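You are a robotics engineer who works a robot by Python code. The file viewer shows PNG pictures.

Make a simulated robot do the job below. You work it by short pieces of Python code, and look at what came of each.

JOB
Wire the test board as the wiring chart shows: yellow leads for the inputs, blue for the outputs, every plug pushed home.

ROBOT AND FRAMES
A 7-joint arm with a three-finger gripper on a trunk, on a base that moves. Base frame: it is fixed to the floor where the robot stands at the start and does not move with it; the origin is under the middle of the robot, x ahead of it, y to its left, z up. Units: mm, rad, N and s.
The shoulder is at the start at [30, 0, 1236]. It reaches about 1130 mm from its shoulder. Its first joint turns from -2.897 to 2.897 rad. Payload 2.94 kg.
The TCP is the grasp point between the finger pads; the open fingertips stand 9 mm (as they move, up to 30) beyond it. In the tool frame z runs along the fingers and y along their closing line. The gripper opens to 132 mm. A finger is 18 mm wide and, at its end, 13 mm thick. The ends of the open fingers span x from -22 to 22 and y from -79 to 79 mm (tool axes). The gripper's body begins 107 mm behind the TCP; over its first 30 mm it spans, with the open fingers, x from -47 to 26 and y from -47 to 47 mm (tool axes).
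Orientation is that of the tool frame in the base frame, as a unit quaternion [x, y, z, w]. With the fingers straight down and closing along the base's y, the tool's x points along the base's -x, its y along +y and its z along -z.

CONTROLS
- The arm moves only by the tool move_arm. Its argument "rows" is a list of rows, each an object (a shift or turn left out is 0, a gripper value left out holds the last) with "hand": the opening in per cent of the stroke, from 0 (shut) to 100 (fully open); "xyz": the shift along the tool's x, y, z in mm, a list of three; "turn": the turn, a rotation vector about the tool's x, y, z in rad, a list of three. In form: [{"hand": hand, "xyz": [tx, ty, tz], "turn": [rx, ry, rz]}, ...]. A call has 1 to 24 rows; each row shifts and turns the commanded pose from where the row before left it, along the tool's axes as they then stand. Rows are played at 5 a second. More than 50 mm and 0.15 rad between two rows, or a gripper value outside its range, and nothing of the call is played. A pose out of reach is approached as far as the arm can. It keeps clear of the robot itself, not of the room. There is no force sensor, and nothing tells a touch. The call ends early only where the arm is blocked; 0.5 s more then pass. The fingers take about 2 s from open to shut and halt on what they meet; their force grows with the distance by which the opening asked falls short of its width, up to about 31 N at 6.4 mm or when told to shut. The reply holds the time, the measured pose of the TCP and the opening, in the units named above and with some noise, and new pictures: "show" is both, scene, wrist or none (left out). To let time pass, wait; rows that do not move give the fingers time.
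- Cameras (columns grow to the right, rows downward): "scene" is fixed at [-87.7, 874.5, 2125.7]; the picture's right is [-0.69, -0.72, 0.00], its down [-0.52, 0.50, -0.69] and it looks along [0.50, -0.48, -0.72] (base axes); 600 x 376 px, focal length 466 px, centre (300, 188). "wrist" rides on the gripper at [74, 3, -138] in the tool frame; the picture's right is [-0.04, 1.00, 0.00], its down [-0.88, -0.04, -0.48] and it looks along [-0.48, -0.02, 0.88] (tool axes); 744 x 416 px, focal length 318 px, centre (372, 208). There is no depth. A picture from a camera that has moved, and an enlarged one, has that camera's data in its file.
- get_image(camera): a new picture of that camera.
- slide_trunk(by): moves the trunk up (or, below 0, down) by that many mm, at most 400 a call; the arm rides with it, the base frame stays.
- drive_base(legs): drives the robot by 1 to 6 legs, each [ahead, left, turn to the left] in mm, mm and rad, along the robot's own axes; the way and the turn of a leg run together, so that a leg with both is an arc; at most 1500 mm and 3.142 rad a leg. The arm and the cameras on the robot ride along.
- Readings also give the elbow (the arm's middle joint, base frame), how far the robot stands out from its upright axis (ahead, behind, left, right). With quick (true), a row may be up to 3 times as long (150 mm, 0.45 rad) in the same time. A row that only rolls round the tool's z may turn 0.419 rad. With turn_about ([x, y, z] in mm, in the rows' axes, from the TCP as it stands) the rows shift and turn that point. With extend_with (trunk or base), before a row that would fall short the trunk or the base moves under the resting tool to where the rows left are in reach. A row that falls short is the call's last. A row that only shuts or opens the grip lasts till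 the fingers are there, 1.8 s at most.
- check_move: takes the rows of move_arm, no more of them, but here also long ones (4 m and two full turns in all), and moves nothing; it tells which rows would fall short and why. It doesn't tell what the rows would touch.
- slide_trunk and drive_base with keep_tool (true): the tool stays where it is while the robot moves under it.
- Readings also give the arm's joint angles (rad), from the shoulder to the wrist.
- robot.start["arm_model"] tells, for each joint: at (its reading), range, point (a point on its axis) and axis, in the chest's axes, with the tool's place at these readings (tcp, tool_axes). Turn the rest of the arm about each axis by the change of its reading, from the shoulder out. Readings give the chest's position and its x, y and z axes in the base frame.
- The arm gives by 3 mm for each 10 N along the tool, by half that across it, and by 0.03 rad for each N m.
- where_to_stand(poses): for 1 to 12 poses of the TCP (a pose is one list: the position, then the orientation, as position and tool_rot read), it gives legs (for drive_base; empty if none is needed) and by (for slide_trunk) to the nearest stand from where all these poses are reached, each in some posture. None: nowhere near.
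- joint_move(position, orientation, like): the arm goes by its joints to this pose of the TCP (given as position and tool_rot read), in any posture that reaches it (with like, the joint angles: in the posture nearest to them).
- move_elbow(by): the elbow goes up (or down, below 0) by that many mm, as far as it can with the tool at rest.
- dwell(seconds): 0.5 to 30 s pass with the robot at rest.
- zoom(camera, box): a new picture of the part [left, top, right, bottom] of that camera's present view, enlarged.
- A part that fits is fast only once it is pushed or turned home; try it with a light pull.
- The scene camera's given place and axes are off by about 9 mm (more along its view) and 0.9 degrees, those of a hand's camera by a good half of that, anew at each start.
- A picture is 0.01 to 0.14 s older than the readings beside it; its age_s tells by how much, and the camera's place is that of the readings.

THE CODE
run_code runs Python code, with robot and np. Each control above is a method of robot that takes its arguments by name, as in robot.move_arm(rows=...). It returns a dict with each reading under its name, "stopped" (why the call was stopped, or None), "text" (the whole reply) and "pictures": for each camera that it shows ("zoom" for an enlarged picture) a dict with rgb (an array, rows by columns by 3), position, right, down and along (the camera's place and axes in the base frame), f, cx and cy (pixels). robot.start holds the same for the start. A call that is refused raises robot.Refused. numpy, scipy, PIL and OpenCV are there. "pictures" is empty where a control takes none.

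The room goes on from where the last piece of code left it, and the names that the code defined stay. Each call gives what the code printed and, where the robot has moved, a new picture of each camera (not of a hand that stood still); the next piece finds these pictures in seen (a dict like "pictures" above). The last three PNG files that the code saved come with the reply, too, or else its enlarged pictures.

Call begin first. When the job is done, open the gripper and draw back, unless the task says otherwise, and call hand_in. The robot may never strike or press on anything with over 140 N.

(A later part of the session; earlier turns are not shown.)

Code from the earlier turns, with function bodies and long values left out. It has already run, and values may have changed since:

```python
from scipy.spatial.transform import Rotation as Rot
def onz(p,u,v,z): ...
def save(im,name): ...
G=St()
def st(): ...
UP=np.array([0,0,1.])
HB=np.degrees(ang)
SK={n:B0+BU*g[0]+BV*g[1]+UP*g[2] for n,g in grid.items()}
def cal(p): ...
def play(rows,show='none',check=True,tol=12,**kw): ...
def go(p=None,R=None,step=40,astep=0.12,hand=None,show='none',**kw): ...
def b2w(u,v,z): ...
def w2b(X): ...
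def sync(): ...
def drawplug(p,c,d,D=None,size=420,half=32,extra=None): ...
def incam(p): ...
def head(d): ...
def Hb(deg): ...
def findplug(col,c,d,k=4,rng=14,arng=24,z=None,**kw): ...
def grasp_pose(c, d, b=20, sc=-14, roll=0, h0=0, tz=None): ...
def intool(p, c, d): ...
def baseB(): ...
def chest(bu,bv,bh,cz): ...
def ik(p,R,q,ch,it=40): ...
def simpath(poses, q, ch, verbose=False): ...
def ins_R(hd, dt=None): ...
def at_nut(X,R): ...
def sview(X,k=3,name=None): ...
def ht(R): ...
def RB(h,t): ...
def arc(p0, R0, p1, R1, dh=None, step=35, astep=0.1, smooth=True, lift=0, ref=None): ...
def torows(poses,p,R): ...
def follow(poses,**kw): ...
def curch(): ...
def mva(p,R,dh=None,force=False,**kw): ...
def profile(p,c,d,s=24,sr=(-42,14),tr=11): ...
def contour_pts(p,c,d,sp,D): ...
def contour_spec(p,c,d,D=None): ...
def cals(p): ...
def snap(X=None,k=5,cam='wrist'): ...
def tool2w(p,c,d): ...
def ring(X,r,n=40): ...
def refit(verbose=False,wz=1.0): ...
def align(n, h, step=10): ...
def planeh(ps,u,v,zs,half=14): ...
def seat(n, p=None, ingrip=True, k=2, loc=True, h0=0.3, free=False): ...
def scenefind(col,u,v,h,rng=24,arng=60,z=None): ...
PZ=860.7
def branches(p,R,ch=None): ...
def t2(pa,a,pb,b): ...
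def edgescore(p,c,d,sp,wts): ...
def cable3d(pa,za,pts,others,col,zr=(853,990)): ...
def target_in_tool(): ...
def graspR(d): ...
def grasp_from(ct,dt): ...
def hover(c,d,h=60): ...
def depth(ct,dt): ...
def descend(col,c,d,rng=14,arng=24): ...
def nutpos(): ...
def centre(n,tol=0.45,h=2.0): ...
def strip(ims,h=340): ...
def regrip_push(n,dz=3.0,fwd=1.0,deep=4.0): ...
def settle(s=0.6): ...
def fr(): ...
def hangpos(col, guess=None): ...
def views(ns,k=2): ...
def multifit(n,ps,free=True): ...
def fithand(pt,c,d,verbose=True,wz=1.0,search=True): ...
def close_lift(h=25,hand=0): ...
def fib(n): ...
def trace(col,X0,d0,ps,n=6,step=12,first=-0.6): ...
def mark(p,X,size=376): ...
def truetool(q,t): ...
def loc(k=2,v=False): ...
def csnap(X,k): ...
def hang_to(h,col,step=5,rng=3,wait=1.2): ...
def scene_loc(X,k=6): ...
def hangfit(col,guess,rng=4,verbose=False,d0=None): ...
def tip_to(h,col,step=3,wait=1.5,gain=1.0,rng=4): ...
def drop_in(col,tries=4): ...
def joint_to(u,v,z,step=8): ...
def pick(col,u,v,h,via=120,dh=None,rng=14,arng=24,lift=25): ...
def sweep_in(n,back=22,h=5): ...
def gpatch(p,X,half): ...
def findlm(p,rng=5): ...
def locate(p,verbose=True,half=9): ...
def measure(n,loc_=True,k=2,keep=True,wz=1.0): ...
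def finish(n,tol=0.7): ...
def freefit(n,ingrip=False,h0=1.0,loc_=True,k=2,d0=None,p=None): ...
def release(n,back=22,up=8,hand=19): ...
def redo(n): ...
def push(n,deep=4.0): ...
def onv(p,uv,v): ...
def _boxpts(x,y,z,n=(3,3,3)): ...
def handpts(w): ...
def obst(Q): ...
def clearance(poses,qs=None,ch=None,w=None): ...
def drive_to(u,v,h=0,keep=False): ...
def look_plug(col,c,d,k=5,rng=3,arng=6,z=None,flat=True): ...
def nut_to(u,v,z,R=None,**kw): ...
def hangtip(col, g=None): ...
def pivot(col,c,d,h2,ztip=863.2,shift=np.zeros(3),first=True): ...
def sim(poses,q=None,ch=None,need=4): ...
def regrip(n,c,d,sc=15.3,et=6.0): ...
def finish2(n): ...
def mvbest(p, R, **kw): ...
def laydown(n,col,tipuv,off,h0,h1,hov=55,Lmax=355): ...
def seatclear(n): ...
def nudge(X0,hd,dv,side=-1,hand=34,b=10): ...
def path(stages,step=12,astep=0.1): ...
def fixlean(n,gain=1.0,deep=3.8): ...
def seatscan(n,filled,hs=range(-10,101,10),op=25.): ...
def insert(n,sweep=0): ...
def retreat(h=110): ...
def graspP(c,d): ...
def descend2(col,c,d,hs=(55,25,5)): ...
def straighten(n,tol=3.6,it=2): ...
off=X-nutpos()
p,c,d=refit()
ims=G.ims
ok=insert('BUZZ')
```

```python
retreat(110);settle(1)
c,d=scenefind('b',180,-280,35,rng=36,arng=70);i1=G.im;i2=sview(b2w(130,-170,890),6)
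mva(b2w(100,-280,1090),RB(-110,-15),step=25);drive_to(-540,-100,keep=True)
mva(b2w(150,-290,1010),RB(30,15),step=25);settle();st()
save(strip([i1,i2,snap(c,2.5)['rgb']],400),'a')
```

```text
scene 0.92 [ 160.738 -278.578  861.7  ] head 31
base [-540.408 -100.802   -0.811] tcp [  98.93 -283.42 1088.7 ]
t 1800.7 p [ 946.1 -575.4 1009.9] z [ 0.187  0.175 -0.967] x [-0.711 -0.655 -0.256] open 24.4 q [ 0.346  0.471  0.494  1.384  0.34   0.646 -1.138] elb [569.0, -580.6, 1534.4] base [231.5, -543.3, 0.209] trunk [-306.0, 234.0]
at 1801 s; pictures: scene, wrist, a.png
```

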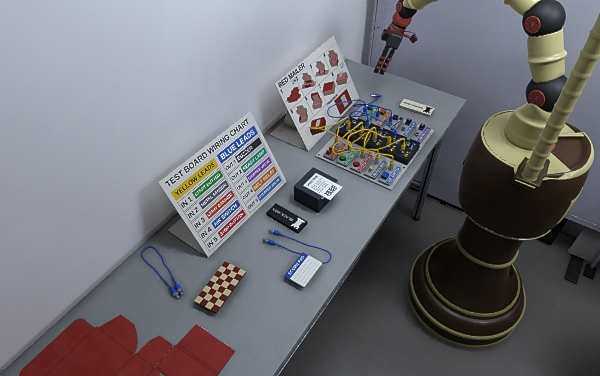

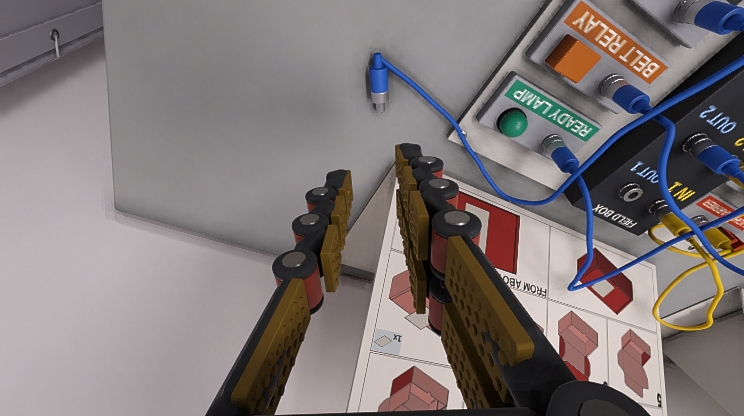

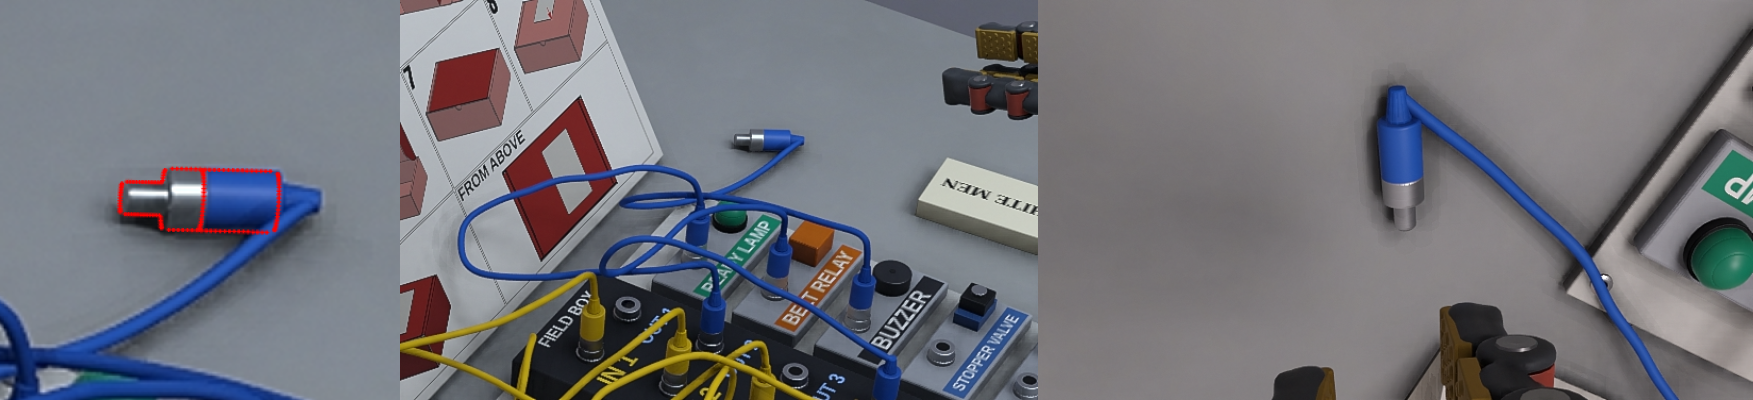

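```python
c,d,_,_=look_plug('b',c,d,rng=10,arng=16)
left=np.cross(UP,d);X0=c-d*1+left*12;X0[2]=858.0
R=RB(-150,0);play([{'hand':40}]);w=G.r['opening'];th=np.array([0,0.7-w/2,28.])
G.loud=True;mva(X0-R@th+UP*110,R,dh=-180,astep=0.14);mva(X0-R@th+UP*30,R);settle();G.loud=False;st()
c,d,ct,dt=look_plug('b',c,d,rng=6,arng=10);print(ct,dt)
save(strip([G.im,snap(c,2.5)['rgb']],400),'a')
```

```text
score 1.15 nut [ 159.6 -275.7  860.5] head 31.2 pitch -0.0
sim miss 0.0 margin 0.66 jump 0.20 min|q6| 0.57 clear (73.2, 'mailer', 18, 7) end [0.26 0.69 0.32 1.26 0.   0.87 2.35]
sim miss 0.0 margin 0.66 jump 0.04 min|q6| 0.76 clear (51.0, 'mailer', 2, 192) end [0.26 0.8  0.32 1.25 0.   0.76 2.35]
t 1811.0 p [ 962.6 -571.6  915.9] z [ 0.004  0.001 -1.   ] x [0.734 0.68  0.004] open 52.2 q [0.258 0.738 0.445 1.183 0.003 0.766 2.342] elb [639.8, -557.0, 1454.6] base [231.5, -543.3, 0.209] trunk [-306.0, 234.0]
score 1.14 nut [ 161.1 -275.9  860.1] head 31.2 pitch 0.2
[  1.185 -14.093  54.052] [ 1.   -0.02 -0.  ]
at 1811 s; pictures: scene, wrist, a.png
```

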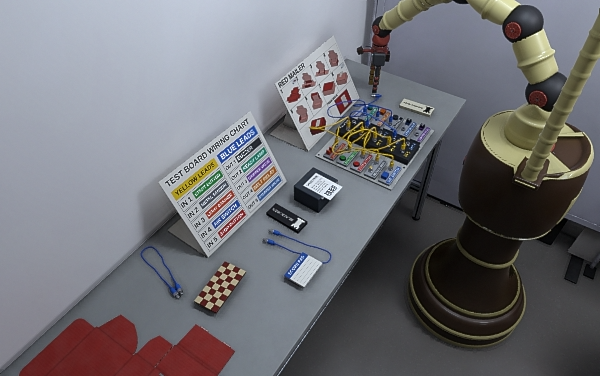

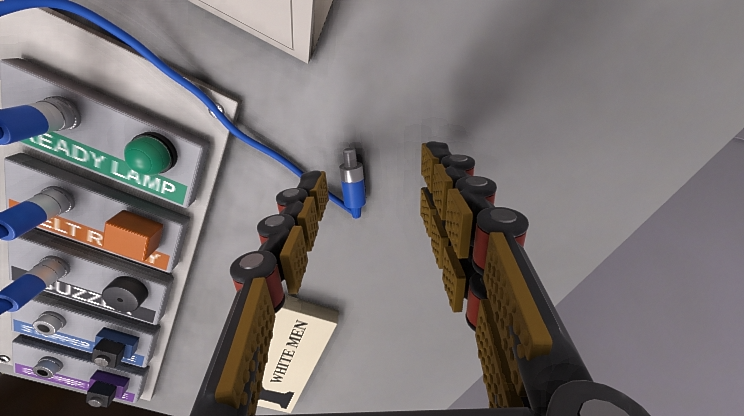

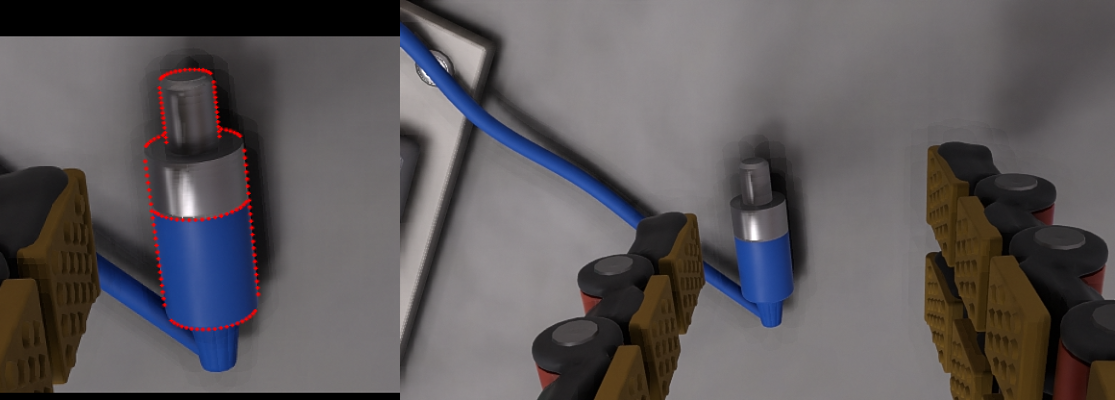

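```python
sync();go(G.cp-UP*20,step=8);go(G.cp-UP*10.5,step=3);settle();print(G.p-G.cp)
J=G.p+G.R@(ct-np.array([0,0,30.5])-dt*38);T0=G.cp+G.cR@th;R0=G.cR.copy();P=[]
for a in np.linspace(0,-72,19)[1:]:
    Rz=Rot.from_euler('z',a,degrees=True).as_matrix();Rr=Rot.from_euler('z',a*0.38,degrees=True).as_matrix()@R0
    T=J+Rz@(T0-J);P.append((T-Rr@th,Rr))
print(sim(P));follow(P);settle(1);im=snap(c,2.5)['rgb'];go(G.cp+UP*60,step=8);settle(1.5);st()
save(strip([im,snap(c,2.5)['rgb']],400),'a')
```

```text
[-1.   0.1 -0.2]
True
t 1822.5 p [ 969.9 -620.3  945.2] z [-0.002 -0.002 -1.   ] x [ 0.965  0.264 -0.002] open 52.8 q [ 0.326  0.73   0.414  1.159 -0.003  0.834  2.759] elb [630.7, -582.2, 1465.9] base [231.5, -543.3, 0.209] trunk [-306.0, 234.0]
at 1823 s; pictures: scene, wrist, a.png
```

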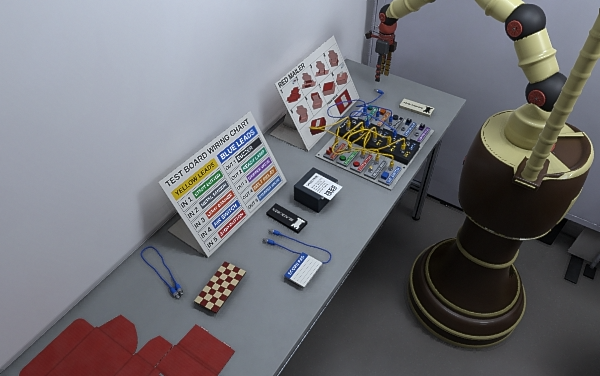

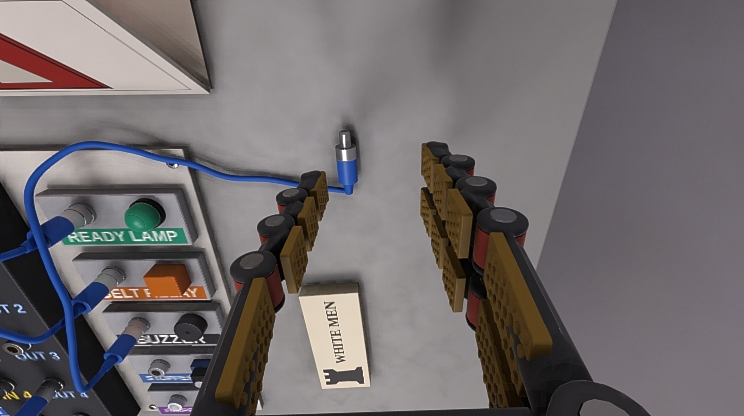

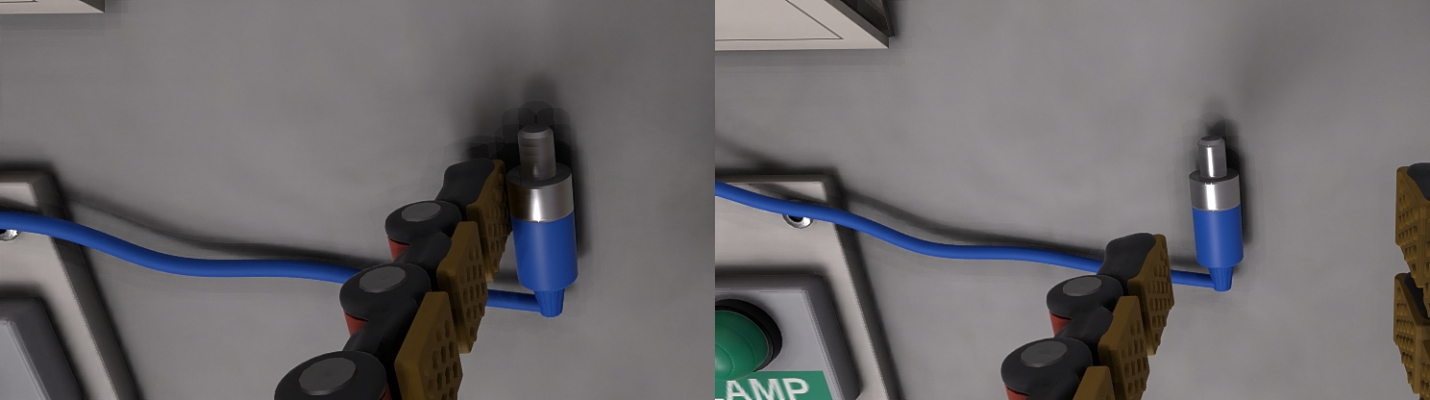

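```python
X=onz(cal(seen['wrist']),346,149,PZ);c,d,_,_=look_plug('b',X,Hb(3),rng=10,arng=16);h=head(d)-HB
left=np.cross(UP,d);X0=c-d*10+left*12;X0[2]=858.0
R=RB(h,10);w=G.r['opening'];th=np.array([13,0.7+w/2,28.])
mva(X0-R@th+UP*90,R,dh=180,astep=0.14);mva(X0-R@th+UP*30,R);settle();st()
c,d,ct,dt=look_plug('b',c,d,rng=6,arng=10);print(ct,dt)
e=G.R@((ct-dt*10)+np.array([0,11,0])-th);e[2]=(G.R@(ct-th))[2]-3.0;print('to go',e)
sync();go(G.cp+e+UP*10,step=8);go(G.cp-UP*10,step=3);settle();c,d,ct,dt=look_plug('b',c,d,rng=4,arng=8);print(ct,dt);ims=[snap(c,2.5)['rgb']]
J=G.p+G.R@(ct-dt*38);T0=G.cp+G.cR@th;R0=G.cR.copy();P=[]
for a in np.linspace(0,-52,16)[1:]:
    Rz=Rot.from_euler('z',a,degrees=True).as_matrix();Rr=Rz@R0;T=J+Rz@(T0-J);P.append((T-Rr@th,Rr))
assert sim(P);follow(P);settle(1);ims.append(snap(c,2.5)['rgb']);go(G.cp+UP*50,step=8);settle(1.5);st()
save(strip(ims+[snap(c,2.5)['rgb']],300),'a')
```

```text
score 1.14 nut [ 168.5 -319.2  859.4] head 1.4 pitch 0.2
t 1830.5 p [ 972.8 -614.5  918.1] z [ 0.173  0.045 -0.984] x [-0.954 -0.239 -0.179] open 52.3 q [ 0.344  0.665  0.49   1.264  0.129  0.555 -0.482] elb [617.6, -588.5, 1469.1] base [231.5, -543.3, 0.209] trunk [-306.0, 234.0]
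score 1.07 nut [ 164.8 -318.7  859.1] head 1.5 pitch -0.6
[11.759 15.88  58.291] [-0.982  0.005  0.187]
to go [ -3.204  -1.025 -32.602]
score 1.13 nut [ 166.8 -317.9  859. ] head 1.5 pitch -0.5
[ 2.578 17.289 26.661] [-0.983  0.004  0.184]
t 1841.4 p [ 950.1 -643.6  936. ] z [ 0.143 -0.11  -0.984] x [-0.777  0.604 -0.181] open 53.0 q [ 0.326  0.599  0.513  1.312 -0.171  0.562  0.684] elb [605.2, -577.5, 1488.7] base [231.5, -543.3, 0.209] trunk [-306.0, 234.0]
at 1841 s; pictures: scene, wrist, a.png
```

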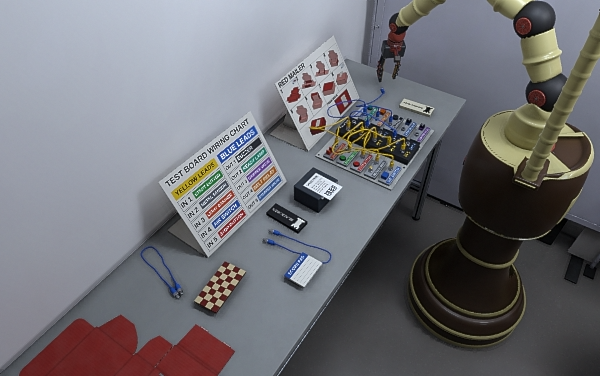

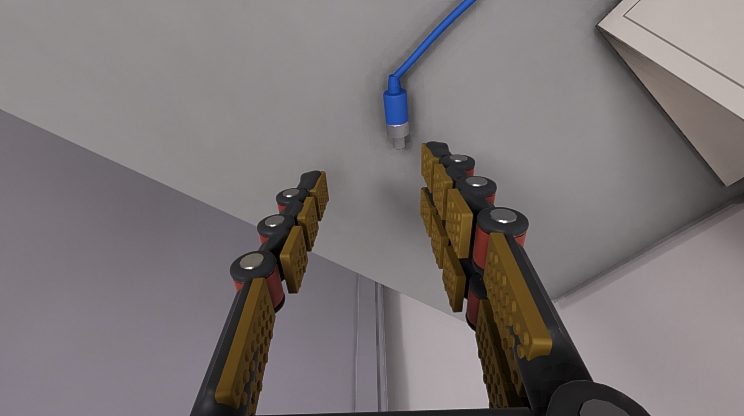

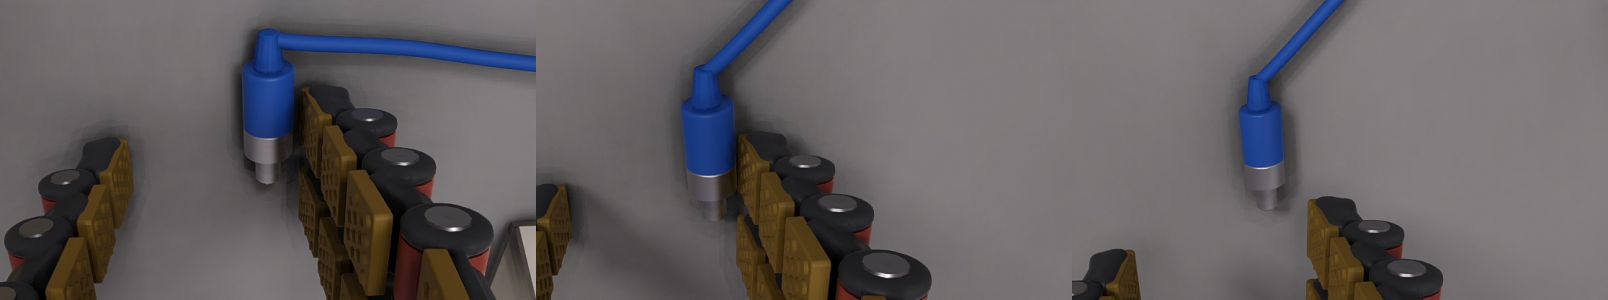

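```python
X=onz(cal(seen['wrist']),398,133,PZ);u,v,_=w2b(X)
ok=pick('b',u,v,-48,via=0,rng=12,arng=20);print(ok);ims=G.ims
if ok:
    nut_to(110,-420,930,RB(-70,20),step=8);nut_to(10,-490,970,RB(-90,10),step=8);settle(1);ims=[ims[-1],sview(b2w(80,-230,900),4)]
save(strip(ims,400),'a')
```

```text
score 1.20 nut [ 152.5 -343.6  858.4] head -46.7 pitch -0.4
score 1.20 nut [ 151.7 -344.   857.9] head -46.7 pitch -0.2
score 1.19 nut [ 153.3 -342.8  859.1] head -46.8 pitch 0.1
last step [ 0.241 -0.182 -2.521]
meas-cmd [-1.741  0.882  0.321] rot [0. 0. 0.]
score 1.17 nut [ 151.6 -343.6  857.9] head -46.7 pitch 0.0
depth past axis: outer finger 9.2 thumb 4.8 third 0.4; nut ahead of centre 14.7 side -0.24
inliers [(53, 113)]
in hand [-13.91    0.229  32.121] [-0.94  -0.01   0.342] moved [-0.109 -0.25   0.   ]
opening 14.8 depth past axis: outer finger 9.3 thumb 4.9 third 0.5; nut ahead of centre 14.8
True
at 1862 s; pictures: scene, wrist, a.png
```

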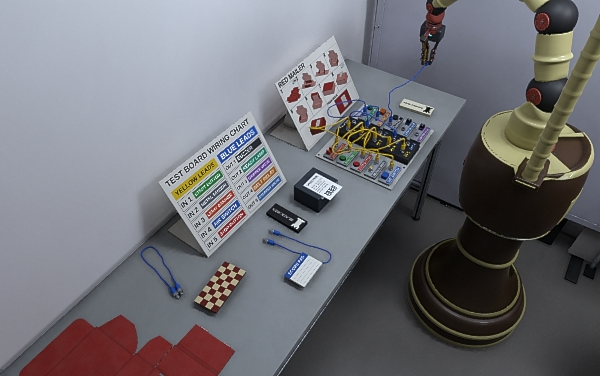

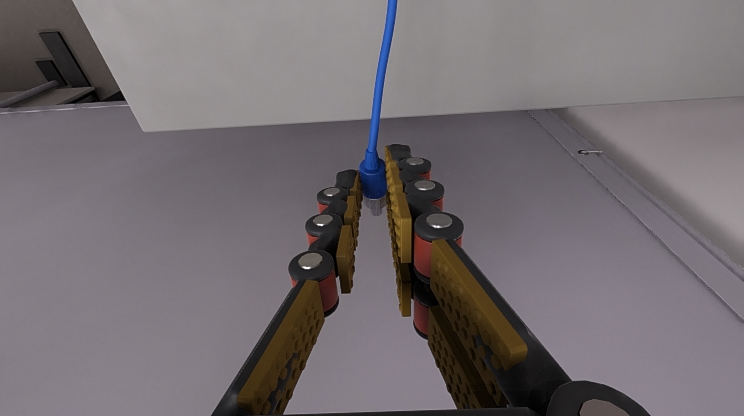

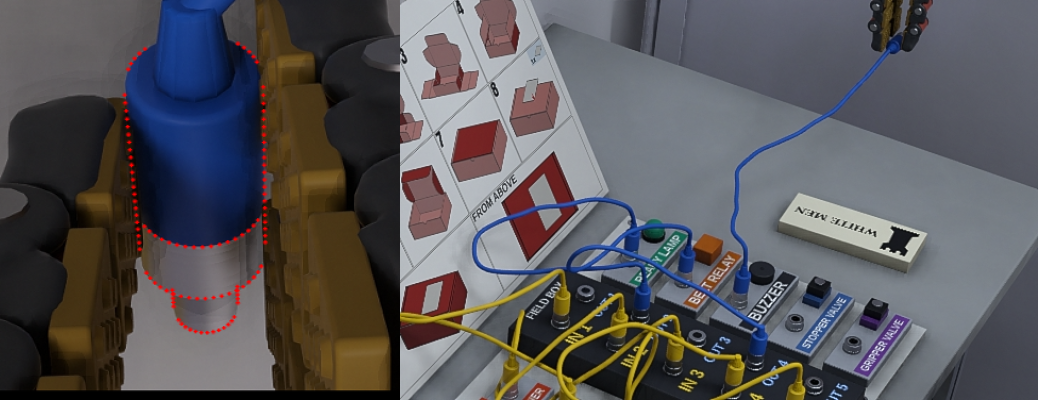

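```python
nut_to(10,-380,1120,RB(-90,-5),step=12);nut_to(70,-200,1150,RB(-90,-45),step=12);nut_to(120,-45,1060,ins_R(92),step=12);settle(1);st()
q=loc();a=csnap(SK['OUT1']+UP*40,2)
save(strip([a['rgb'],sview(b2w(110,-60,940),6)],420),'a')
```

```text
t 1876.5 p [ 871.  -366.2 1084. ] z [-0.239  0.907 -0.346] x [-0.1    0.331  0.938] open 14.8 q [0.319 0.67  0.525 1.21  1.072 1.539 0.661] elb [621.8, -579.0, 1458.6] base [231.5, -543.3, 0.209] trunk [-304.0, 236.0]
at 1877 s; pictures: scene, wrist, a.png
```

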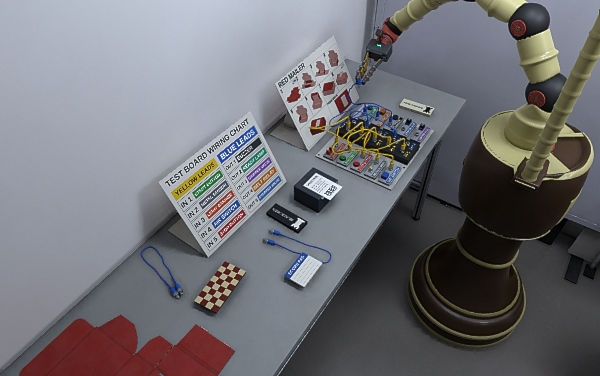

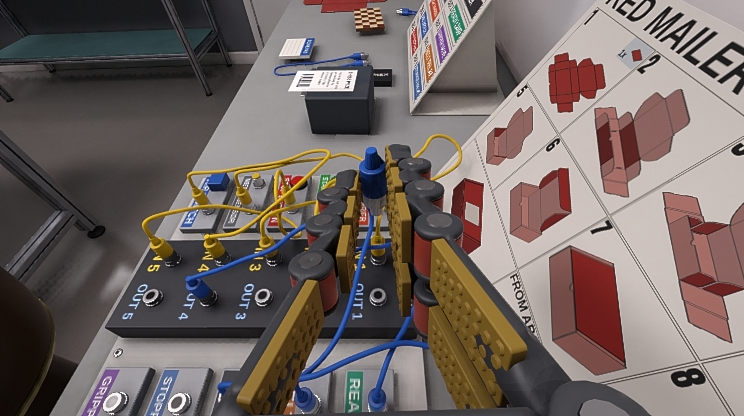

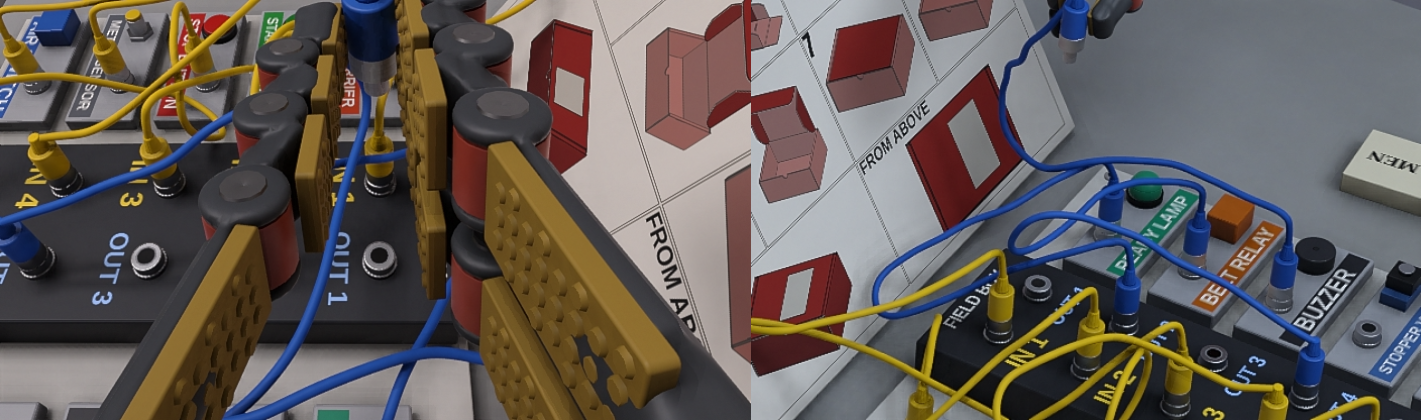

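```python
nut_to(138,-32,985,ins_R(94),step=10);settle(0.8);ims=[snap(SK['OUT1']+UP*40,2)['rgb']]
nut_to(138,-28,940,step=8);settle(0.8);ims+=[snap(SK['OUT1']+UP*30,2)['rgb'],sview(b2w(110,-60,940),6)]
measure('OUT1');seatclear('OUT1')
save(strip(ims,300),'a')
```

```text
tip-socket [18.53 -1.85 29.3 ] lean [ 1.7 -0.1] in hand [-13.8   0.9  32.1] [-0.942  0.02   0.334]
clearance at seat [(3.2, 'fieldbox'), (9.8, 'READY'), (14.4, 'R1'), (31.3, 'BELT')]
at 1882 s; pictures: scene, wrist, a.png
```

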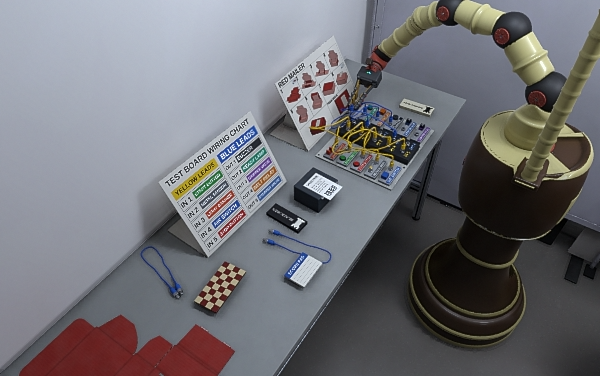

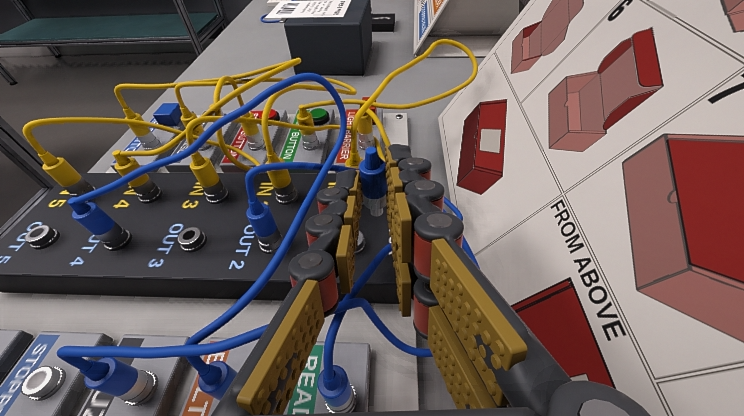

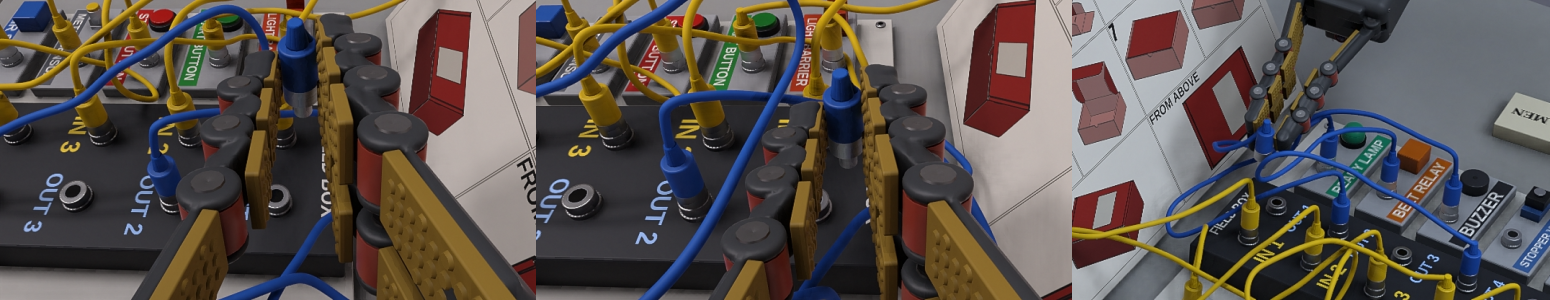

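```python
align('OUT1',22);measure('OUT1');align('OUT1',10);measure('OUT1');seatclear('OUT1')
save(strip([G.im,sview(b2w(110,-60,930),6)],420),'a')
```

```text
tip-socket [ 0.67  0.02 21.29] lean [-0.   0.3] in hand [-13.8   1.   32.1] [-0.942  0.022  0.335]
tip-socket [-0.47 -0.39 10.88] lean [-0.  -0.2] in hand [-13.8   0.9  32.1] [-0.943  0.018  0.334]
clearance at seat [(2.8, 'fieldbox'), (10.6, 'READY'), (14.3, 'R1'), (32.7, 'BELT')]
at 1886 s; pictures: scene, wrist, a.png
```

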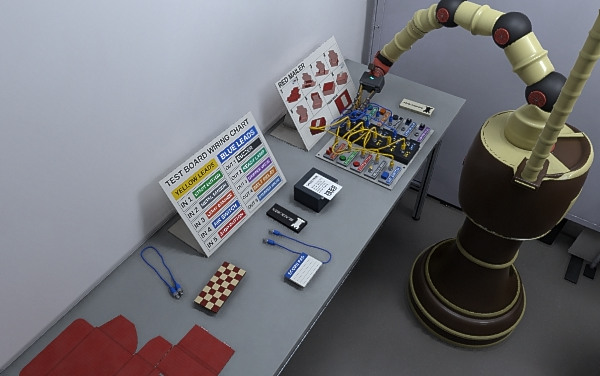

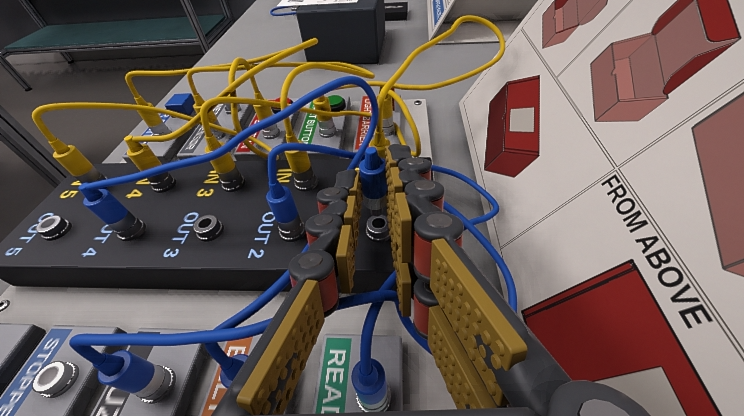

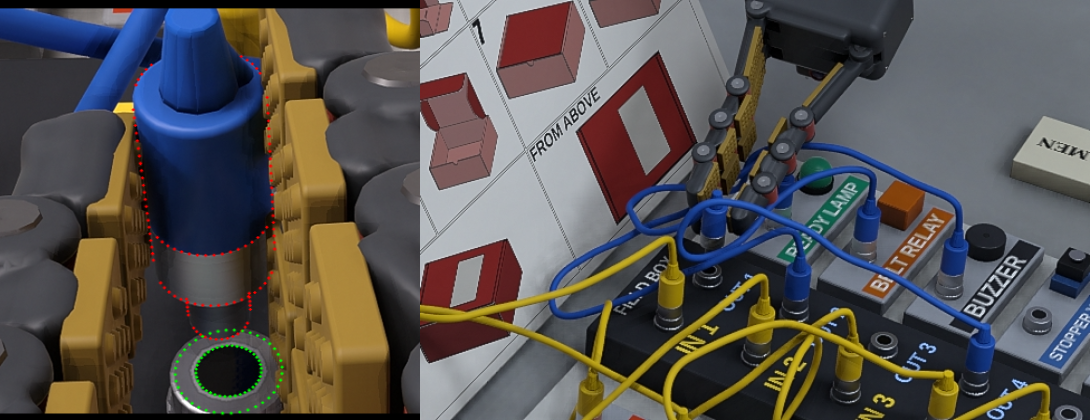

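```python
ok=finish('OUT1');print(ok)
save(strip(G.ims,330),'a')
```

```text
tip-socket [-0.4   0.02  2.3 ] lean [ 0.1 -0.2] in hand [-13.8   1.   32. ] [-0.943  0.019  0.333]
centred True
lag [-0.292 -0.772  0.898]
tip-socket [ 0.35 -1.06 -3.86] lean [ 0.5 -1.4] in hand [-13.9   1.   31.7] [-0.95   0.027  0.31 ]
pushed, lag [ 1.208 -1.172  3.598] 14.8
OUT1 fit 18 gap -0.37 top leans fwd/right [-0.3  0.2]
pull, lag [ 1.008 -0.772 -1.902]
OUT1 fit 17 gap -0.03 top leans fwd/right [-0. -0.]
home True
OUT1 fit 68 gap 0.22 top leans fwd/right [-0.3  0.8]
RESULT OUT1 [0.22 0.88]
True
at 1899 s; pictures: scene, wrist, a.png
```

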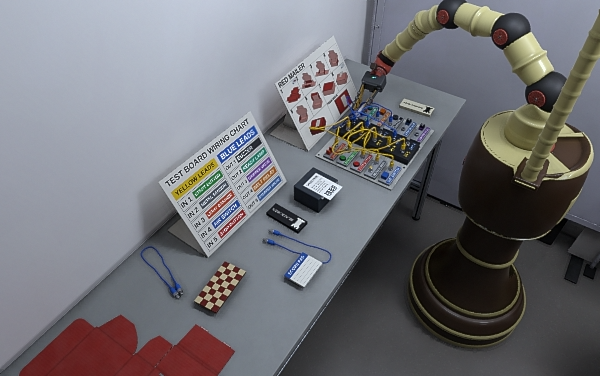

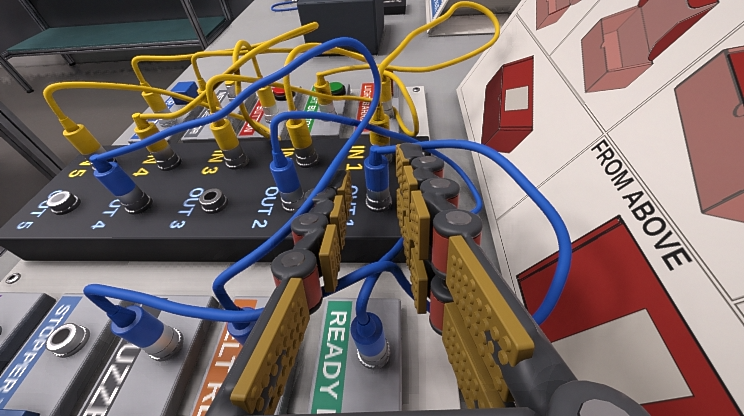

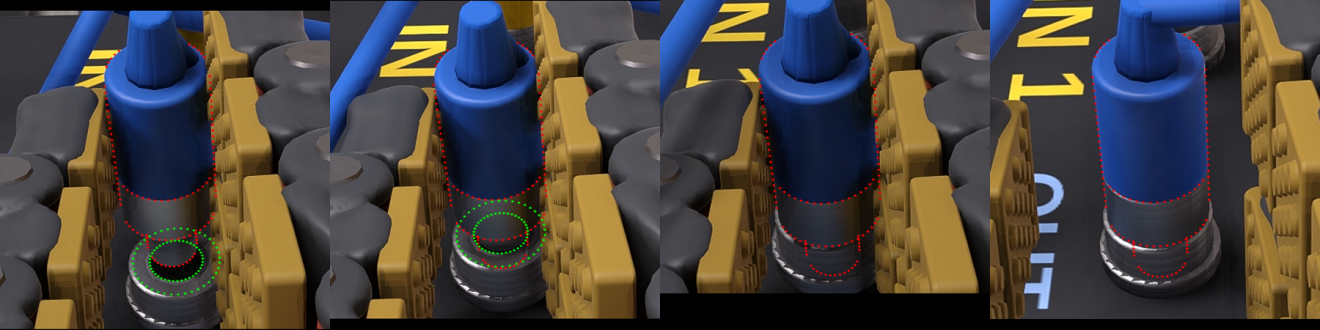

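```python
sync();go(G.cp-G.R[:,2]*45+UP*10,step=8);settle(0.6);ims=[sview(b2w(110,-80,940),6)]
go(G.cp-G.R[:,2]*30+UP*70,step=10);settle(1);ims.append(sview(b2w(110,-80,940),6))
save(strip(ims,400),'a')
```

```text
at 1905 s; pictures: scene, wrist, a.png
```

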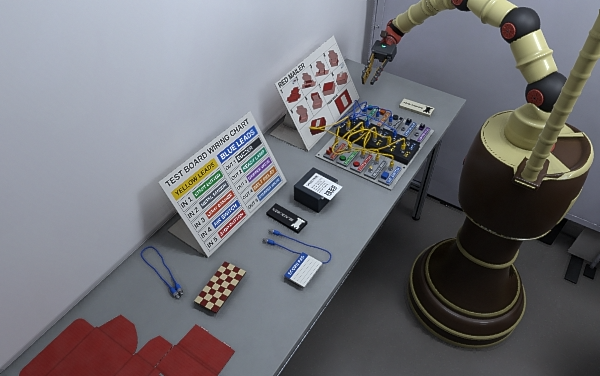

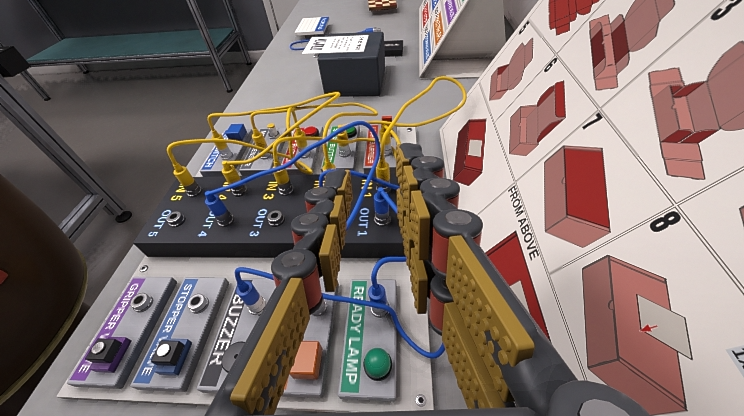

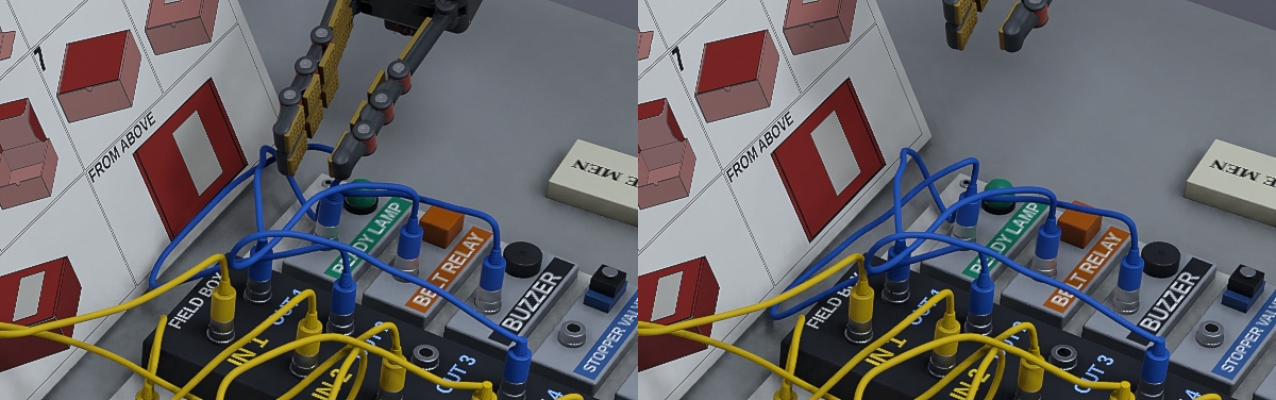

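```python
mva(G.p+UP*100,G.R);mva(b2w(40,-100,1250),RB(-30,0),step=25);settle()
drive_to(-560,560);st()
c1,d1=scenefind('b',85,600,5,rng=16,arng=30);i1=G.im
c2,d2=scenefind('b',80,640,5,rng=14,arng=30);i2=G.im
save(strip([i1,i2,sview(b2w(0,620,PZ),5)],400),'a')
```

```text
base [-563.609  566.479   -0.238] tcp [  16.606  575.189 1249.   ]
t 1915.7 p [ 625.1  239.1 1249. ] z [ 0.007 -0.005 -1.   ] x [-0.958  0.287 -0.008] open 25.1 q [-0.016  0.023  0.456  1.491 -0.002  1.162  0.524] elb [233.0, 141.9, 1643.4] base [61.2, 102.2, 0.219] trunk [-304.0, 236.0]
scene 1.01 [ 87.753 597.08  861.7  ] head 11
scene 0.97 [ 80.79  641.301 861.7  ] head 17
at 1916 s; pictures: scene, wrist, a.png
```

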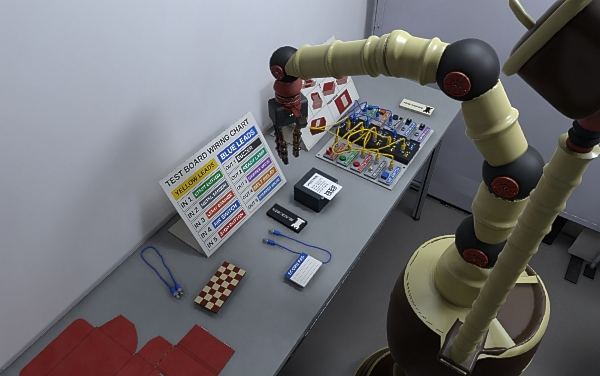

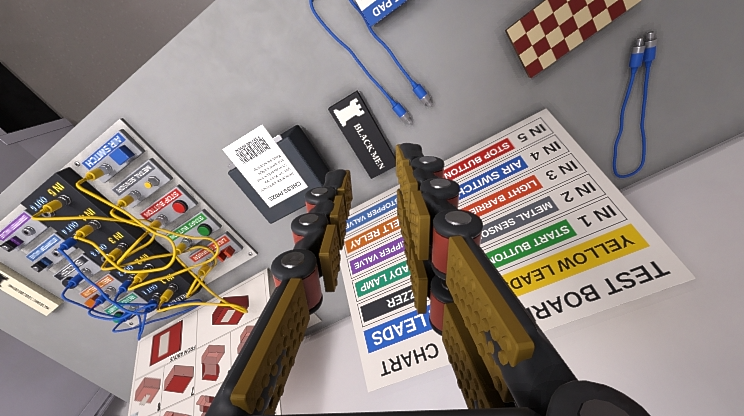

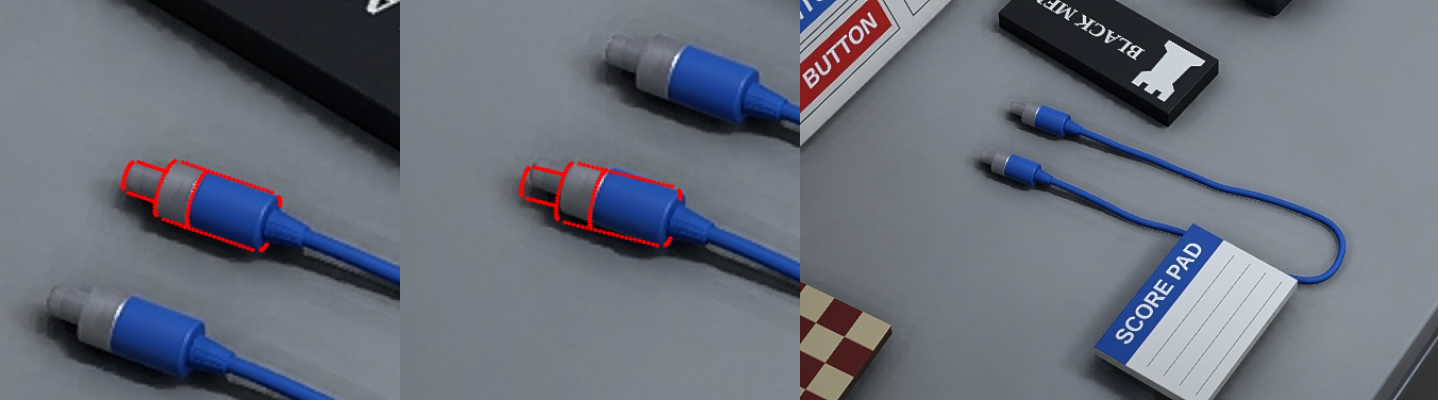

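```python
u,v,_=w2b(c1)
ok=pick('b',u,v,10,via=120,rng=12,arng=20);print(ok);ims=[G.ims[-1]]
if ok:
    nut_to(70,585,1000,RB(8,15),step=7);settle(0.5);ims.append(sview(b2w(0,620,900),4))
    nut_to(50,585,1160,RB(5,10),step=7);settle(0.5);ims.append(sview(b2w(0,620,900),4))
    nut_to(50,595,1330,RB(0,0),step=7);settle(1.5);ims.append(sview(b2w(0,620,950),4))
save(strip(ims,280),'a')
```

```text
score 1.19 nut [ 88.2 595.8 858. ] head 9.4 pitch -0.3
score 1.20 nut [ 86.4 596.3 858.9] head 9.4 pitch -0.1
score 1.20 nut [ 86.1 595.4 859. ] head 9.4 pitch -0.1
last step [-0.372 -0.79  -4.629]
meas-cmd [ 0.272 -0.31   0.929] rot [0. 0. 0.]
score 1.20 nut [ 87.1 594.9 858.6] head 9.5 pitch 0.4
depth past axis: outer finger 8.7 thumb 4.4 third 0.0; nut ahead of centre 15.1 side 0.04
correct [ 0.567  0.272 -0.836]
score 1.20 nut [ 87.8 596.6 859.1] head 9.6 pitch 0.1
depth past axis: outer finger 10.1 thumb 5.7 third 1.3; nut ahead of centre 14.5
inliers [(44, 113)]
in hand [-13.156   0.613  31.034] [-0.948  0.005  0.32 ] moved [ 0.456  0.084 -0.008]
opening 14.9 depth past axis: outer finger 9.3 thumb 5.2 third 1.0; nut ahead of centre 13.9
True
at 1951 s; pictures: scene, wrist, a.png
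```

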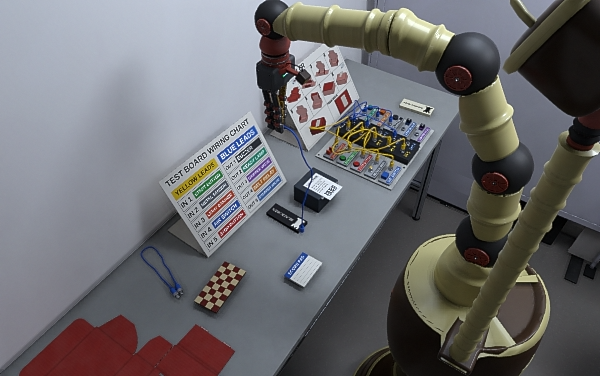

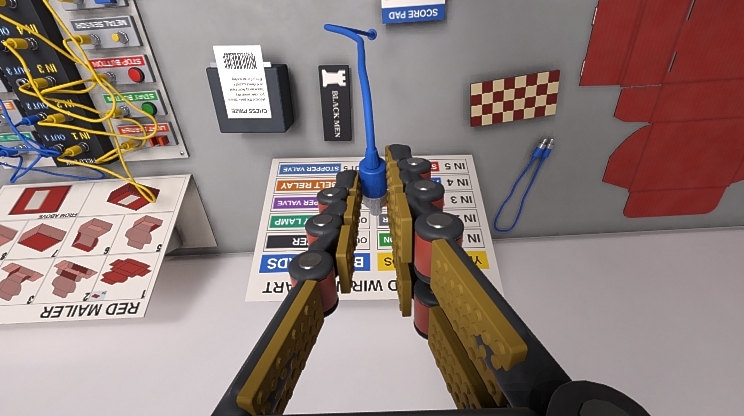

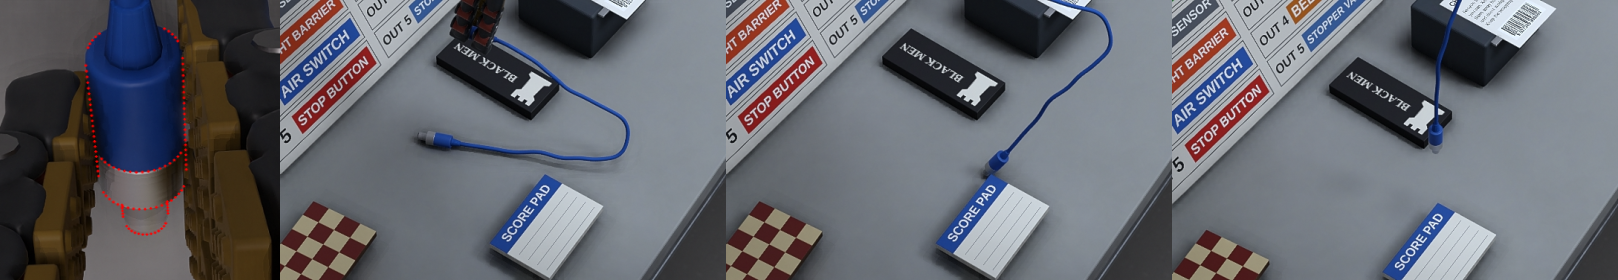

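```python
nut_to(0,560,1380,RB(-80,-15),step=12,astep=0.1);nut_to(-40,480,1440,ins_R(70),step=12,astep=0.08)
drive_to(-590,180,keep=True)
nut_to(-60,-300,1440,ins_R(30),step=14,astep=0.08);nut_to(100,-400,1320,ins_R(-8),step=10,astep=0.06);settle(4);st()
X=hangtip('b');off=X-nutpos()
p,c,d=refit();G.ct,G.dt=c,d
print(branches(at_nut(SK['STOPPER'],ins_R(-10)),ins_R(-10)));seatscan('STOPPER',[],range(-25,6,5))
save(strip([sview(X+UP*30,4),drawplug(incam(p),c,d,size=330,half=24)],330),'a')
```

```text
base [-588.911  173.022   -0.41 ] tcp [ -50.205  452.943 1460.8  ]
t 1996.7 p [ 896.6 -693.  1342.2] z [ 0.942  0.083 -0.325] x [0.325 0.02  0.946] open 14.9 q [0.944 0.386 0.351 1.306 1.583 0.761 1.23 ] elb [349.6, -452.3, 1585.1] base [123.6, -287.0, 0.216] trunk [-304.0, 236.0]
hanging tip [ 147. -409.  975.] score 1.78 from nut [  47.  -12. -345.]
inliers [(53, 113)]
in hand [-13.121   0.854  31.415] [-0.938  0.002  0.346] moved [0.035 0.241 0.381]
[array([ 0.809,  0.725,  0.648,  1.975,  2.532,  1.387, -0.125])]
STOPPER  -25:11(GRIP) -20:12(GRIP) -15:11(R4) -10:10(R5) -5:6(R5) 0:1(R5) 5:0(R5)
at 1997 s; pictures: scene, wrist, a.png
```

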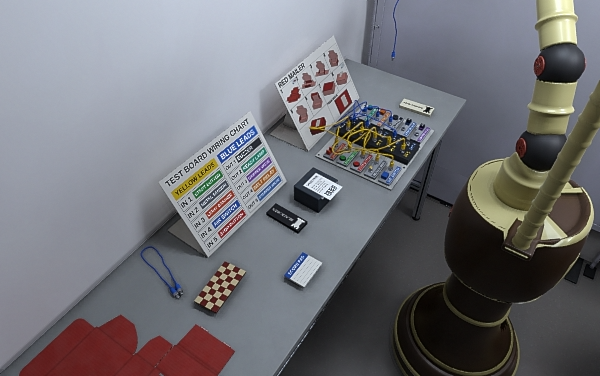

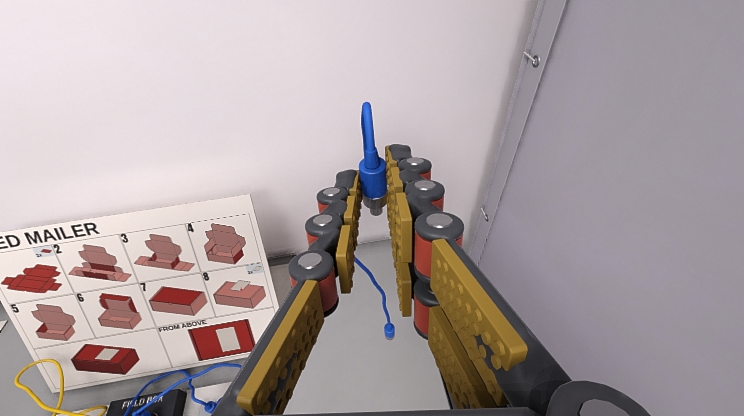

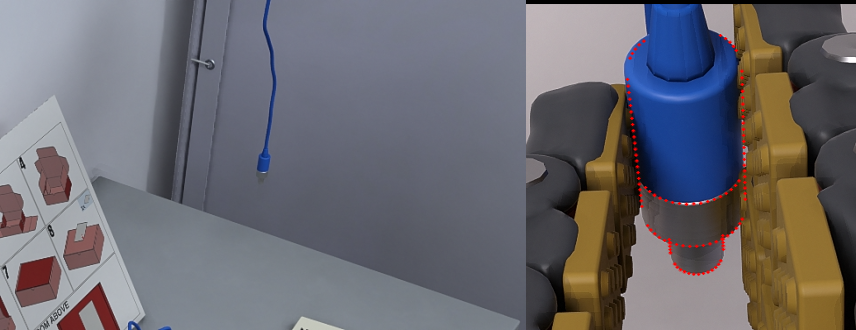

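```python
laydown('STOPPER','b',(185,-430),off-UP*6,-8,-11,hov=70,Lmax=345)
ims=G.ims;measure('STOPPER');seatclear('STOPPER');st()
save(strip(ims+[G.im],330),'a')
```

```text
tip-socket [ 1.86  3.04 63.27] lean [-3.9  0.6] in hand [-13.1   0.8  30.5] [-0.96   0.013  0.28 ]
clearance at seat [(11.0, 'GRIP'), (15.1, 'R4'), (15.8, 'R5'), (33.7, 'fieldbox')]
t 2014.5 p [ 680.1 -451.7  976.8] z [ 0.938  0.033 -0.345] x [ 0.345 -0.001  0.938] open 14.9 q [0.803 0.143 1.159 1.77  2.498 1.164 0.056] elb [369.5, -423.8, 1478.2] base [123.6, -287.0, 0.216] trunk [-304.0, 236.0]
at 2014 s; pictures: scene, wrist, a.png
```

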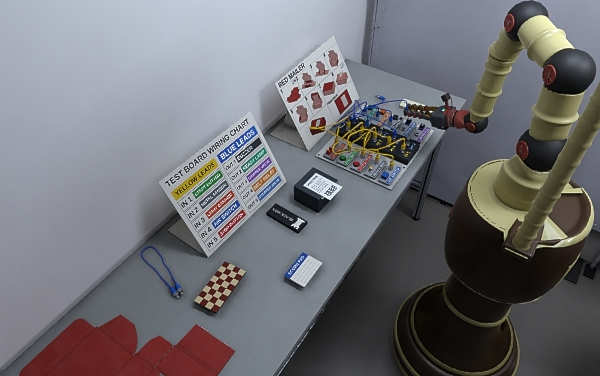

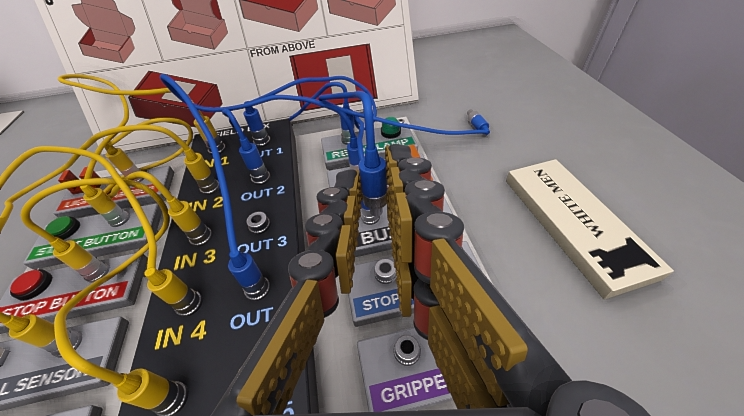

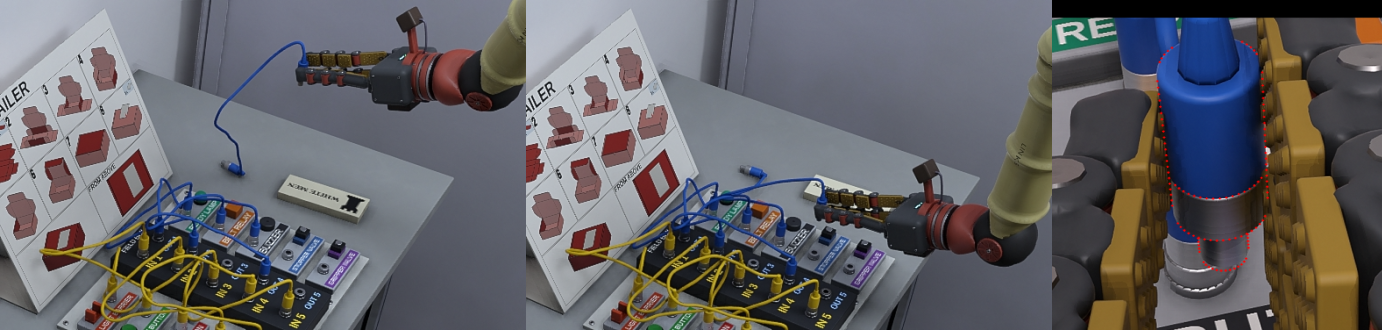

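```python
align('STOPPER',25);measure('STOPPER');seatclear('STOPPER');print(clearance([(G.p+SK['STOPPER']-G.cw,G.R)]))
save(strip([G.im,sview(b2w(-120,-110,900),6)],420),'a')
```

```text
tip-socket [ 1.11 -0.31 25.38] lean [ 0.8 -0.3] in hand [-13.    0.8  30.8] [-0.954  0.015  0.299]
clearance at seat [(7.4, 'GRIP'), (15.4, 'R4'), (15.7, 'R5'), (29.1, 'fieldbox')]
(3.2, 'STOPPER', 0, 3)
at 2017 s; pictures: scene, wrist, a.png
```

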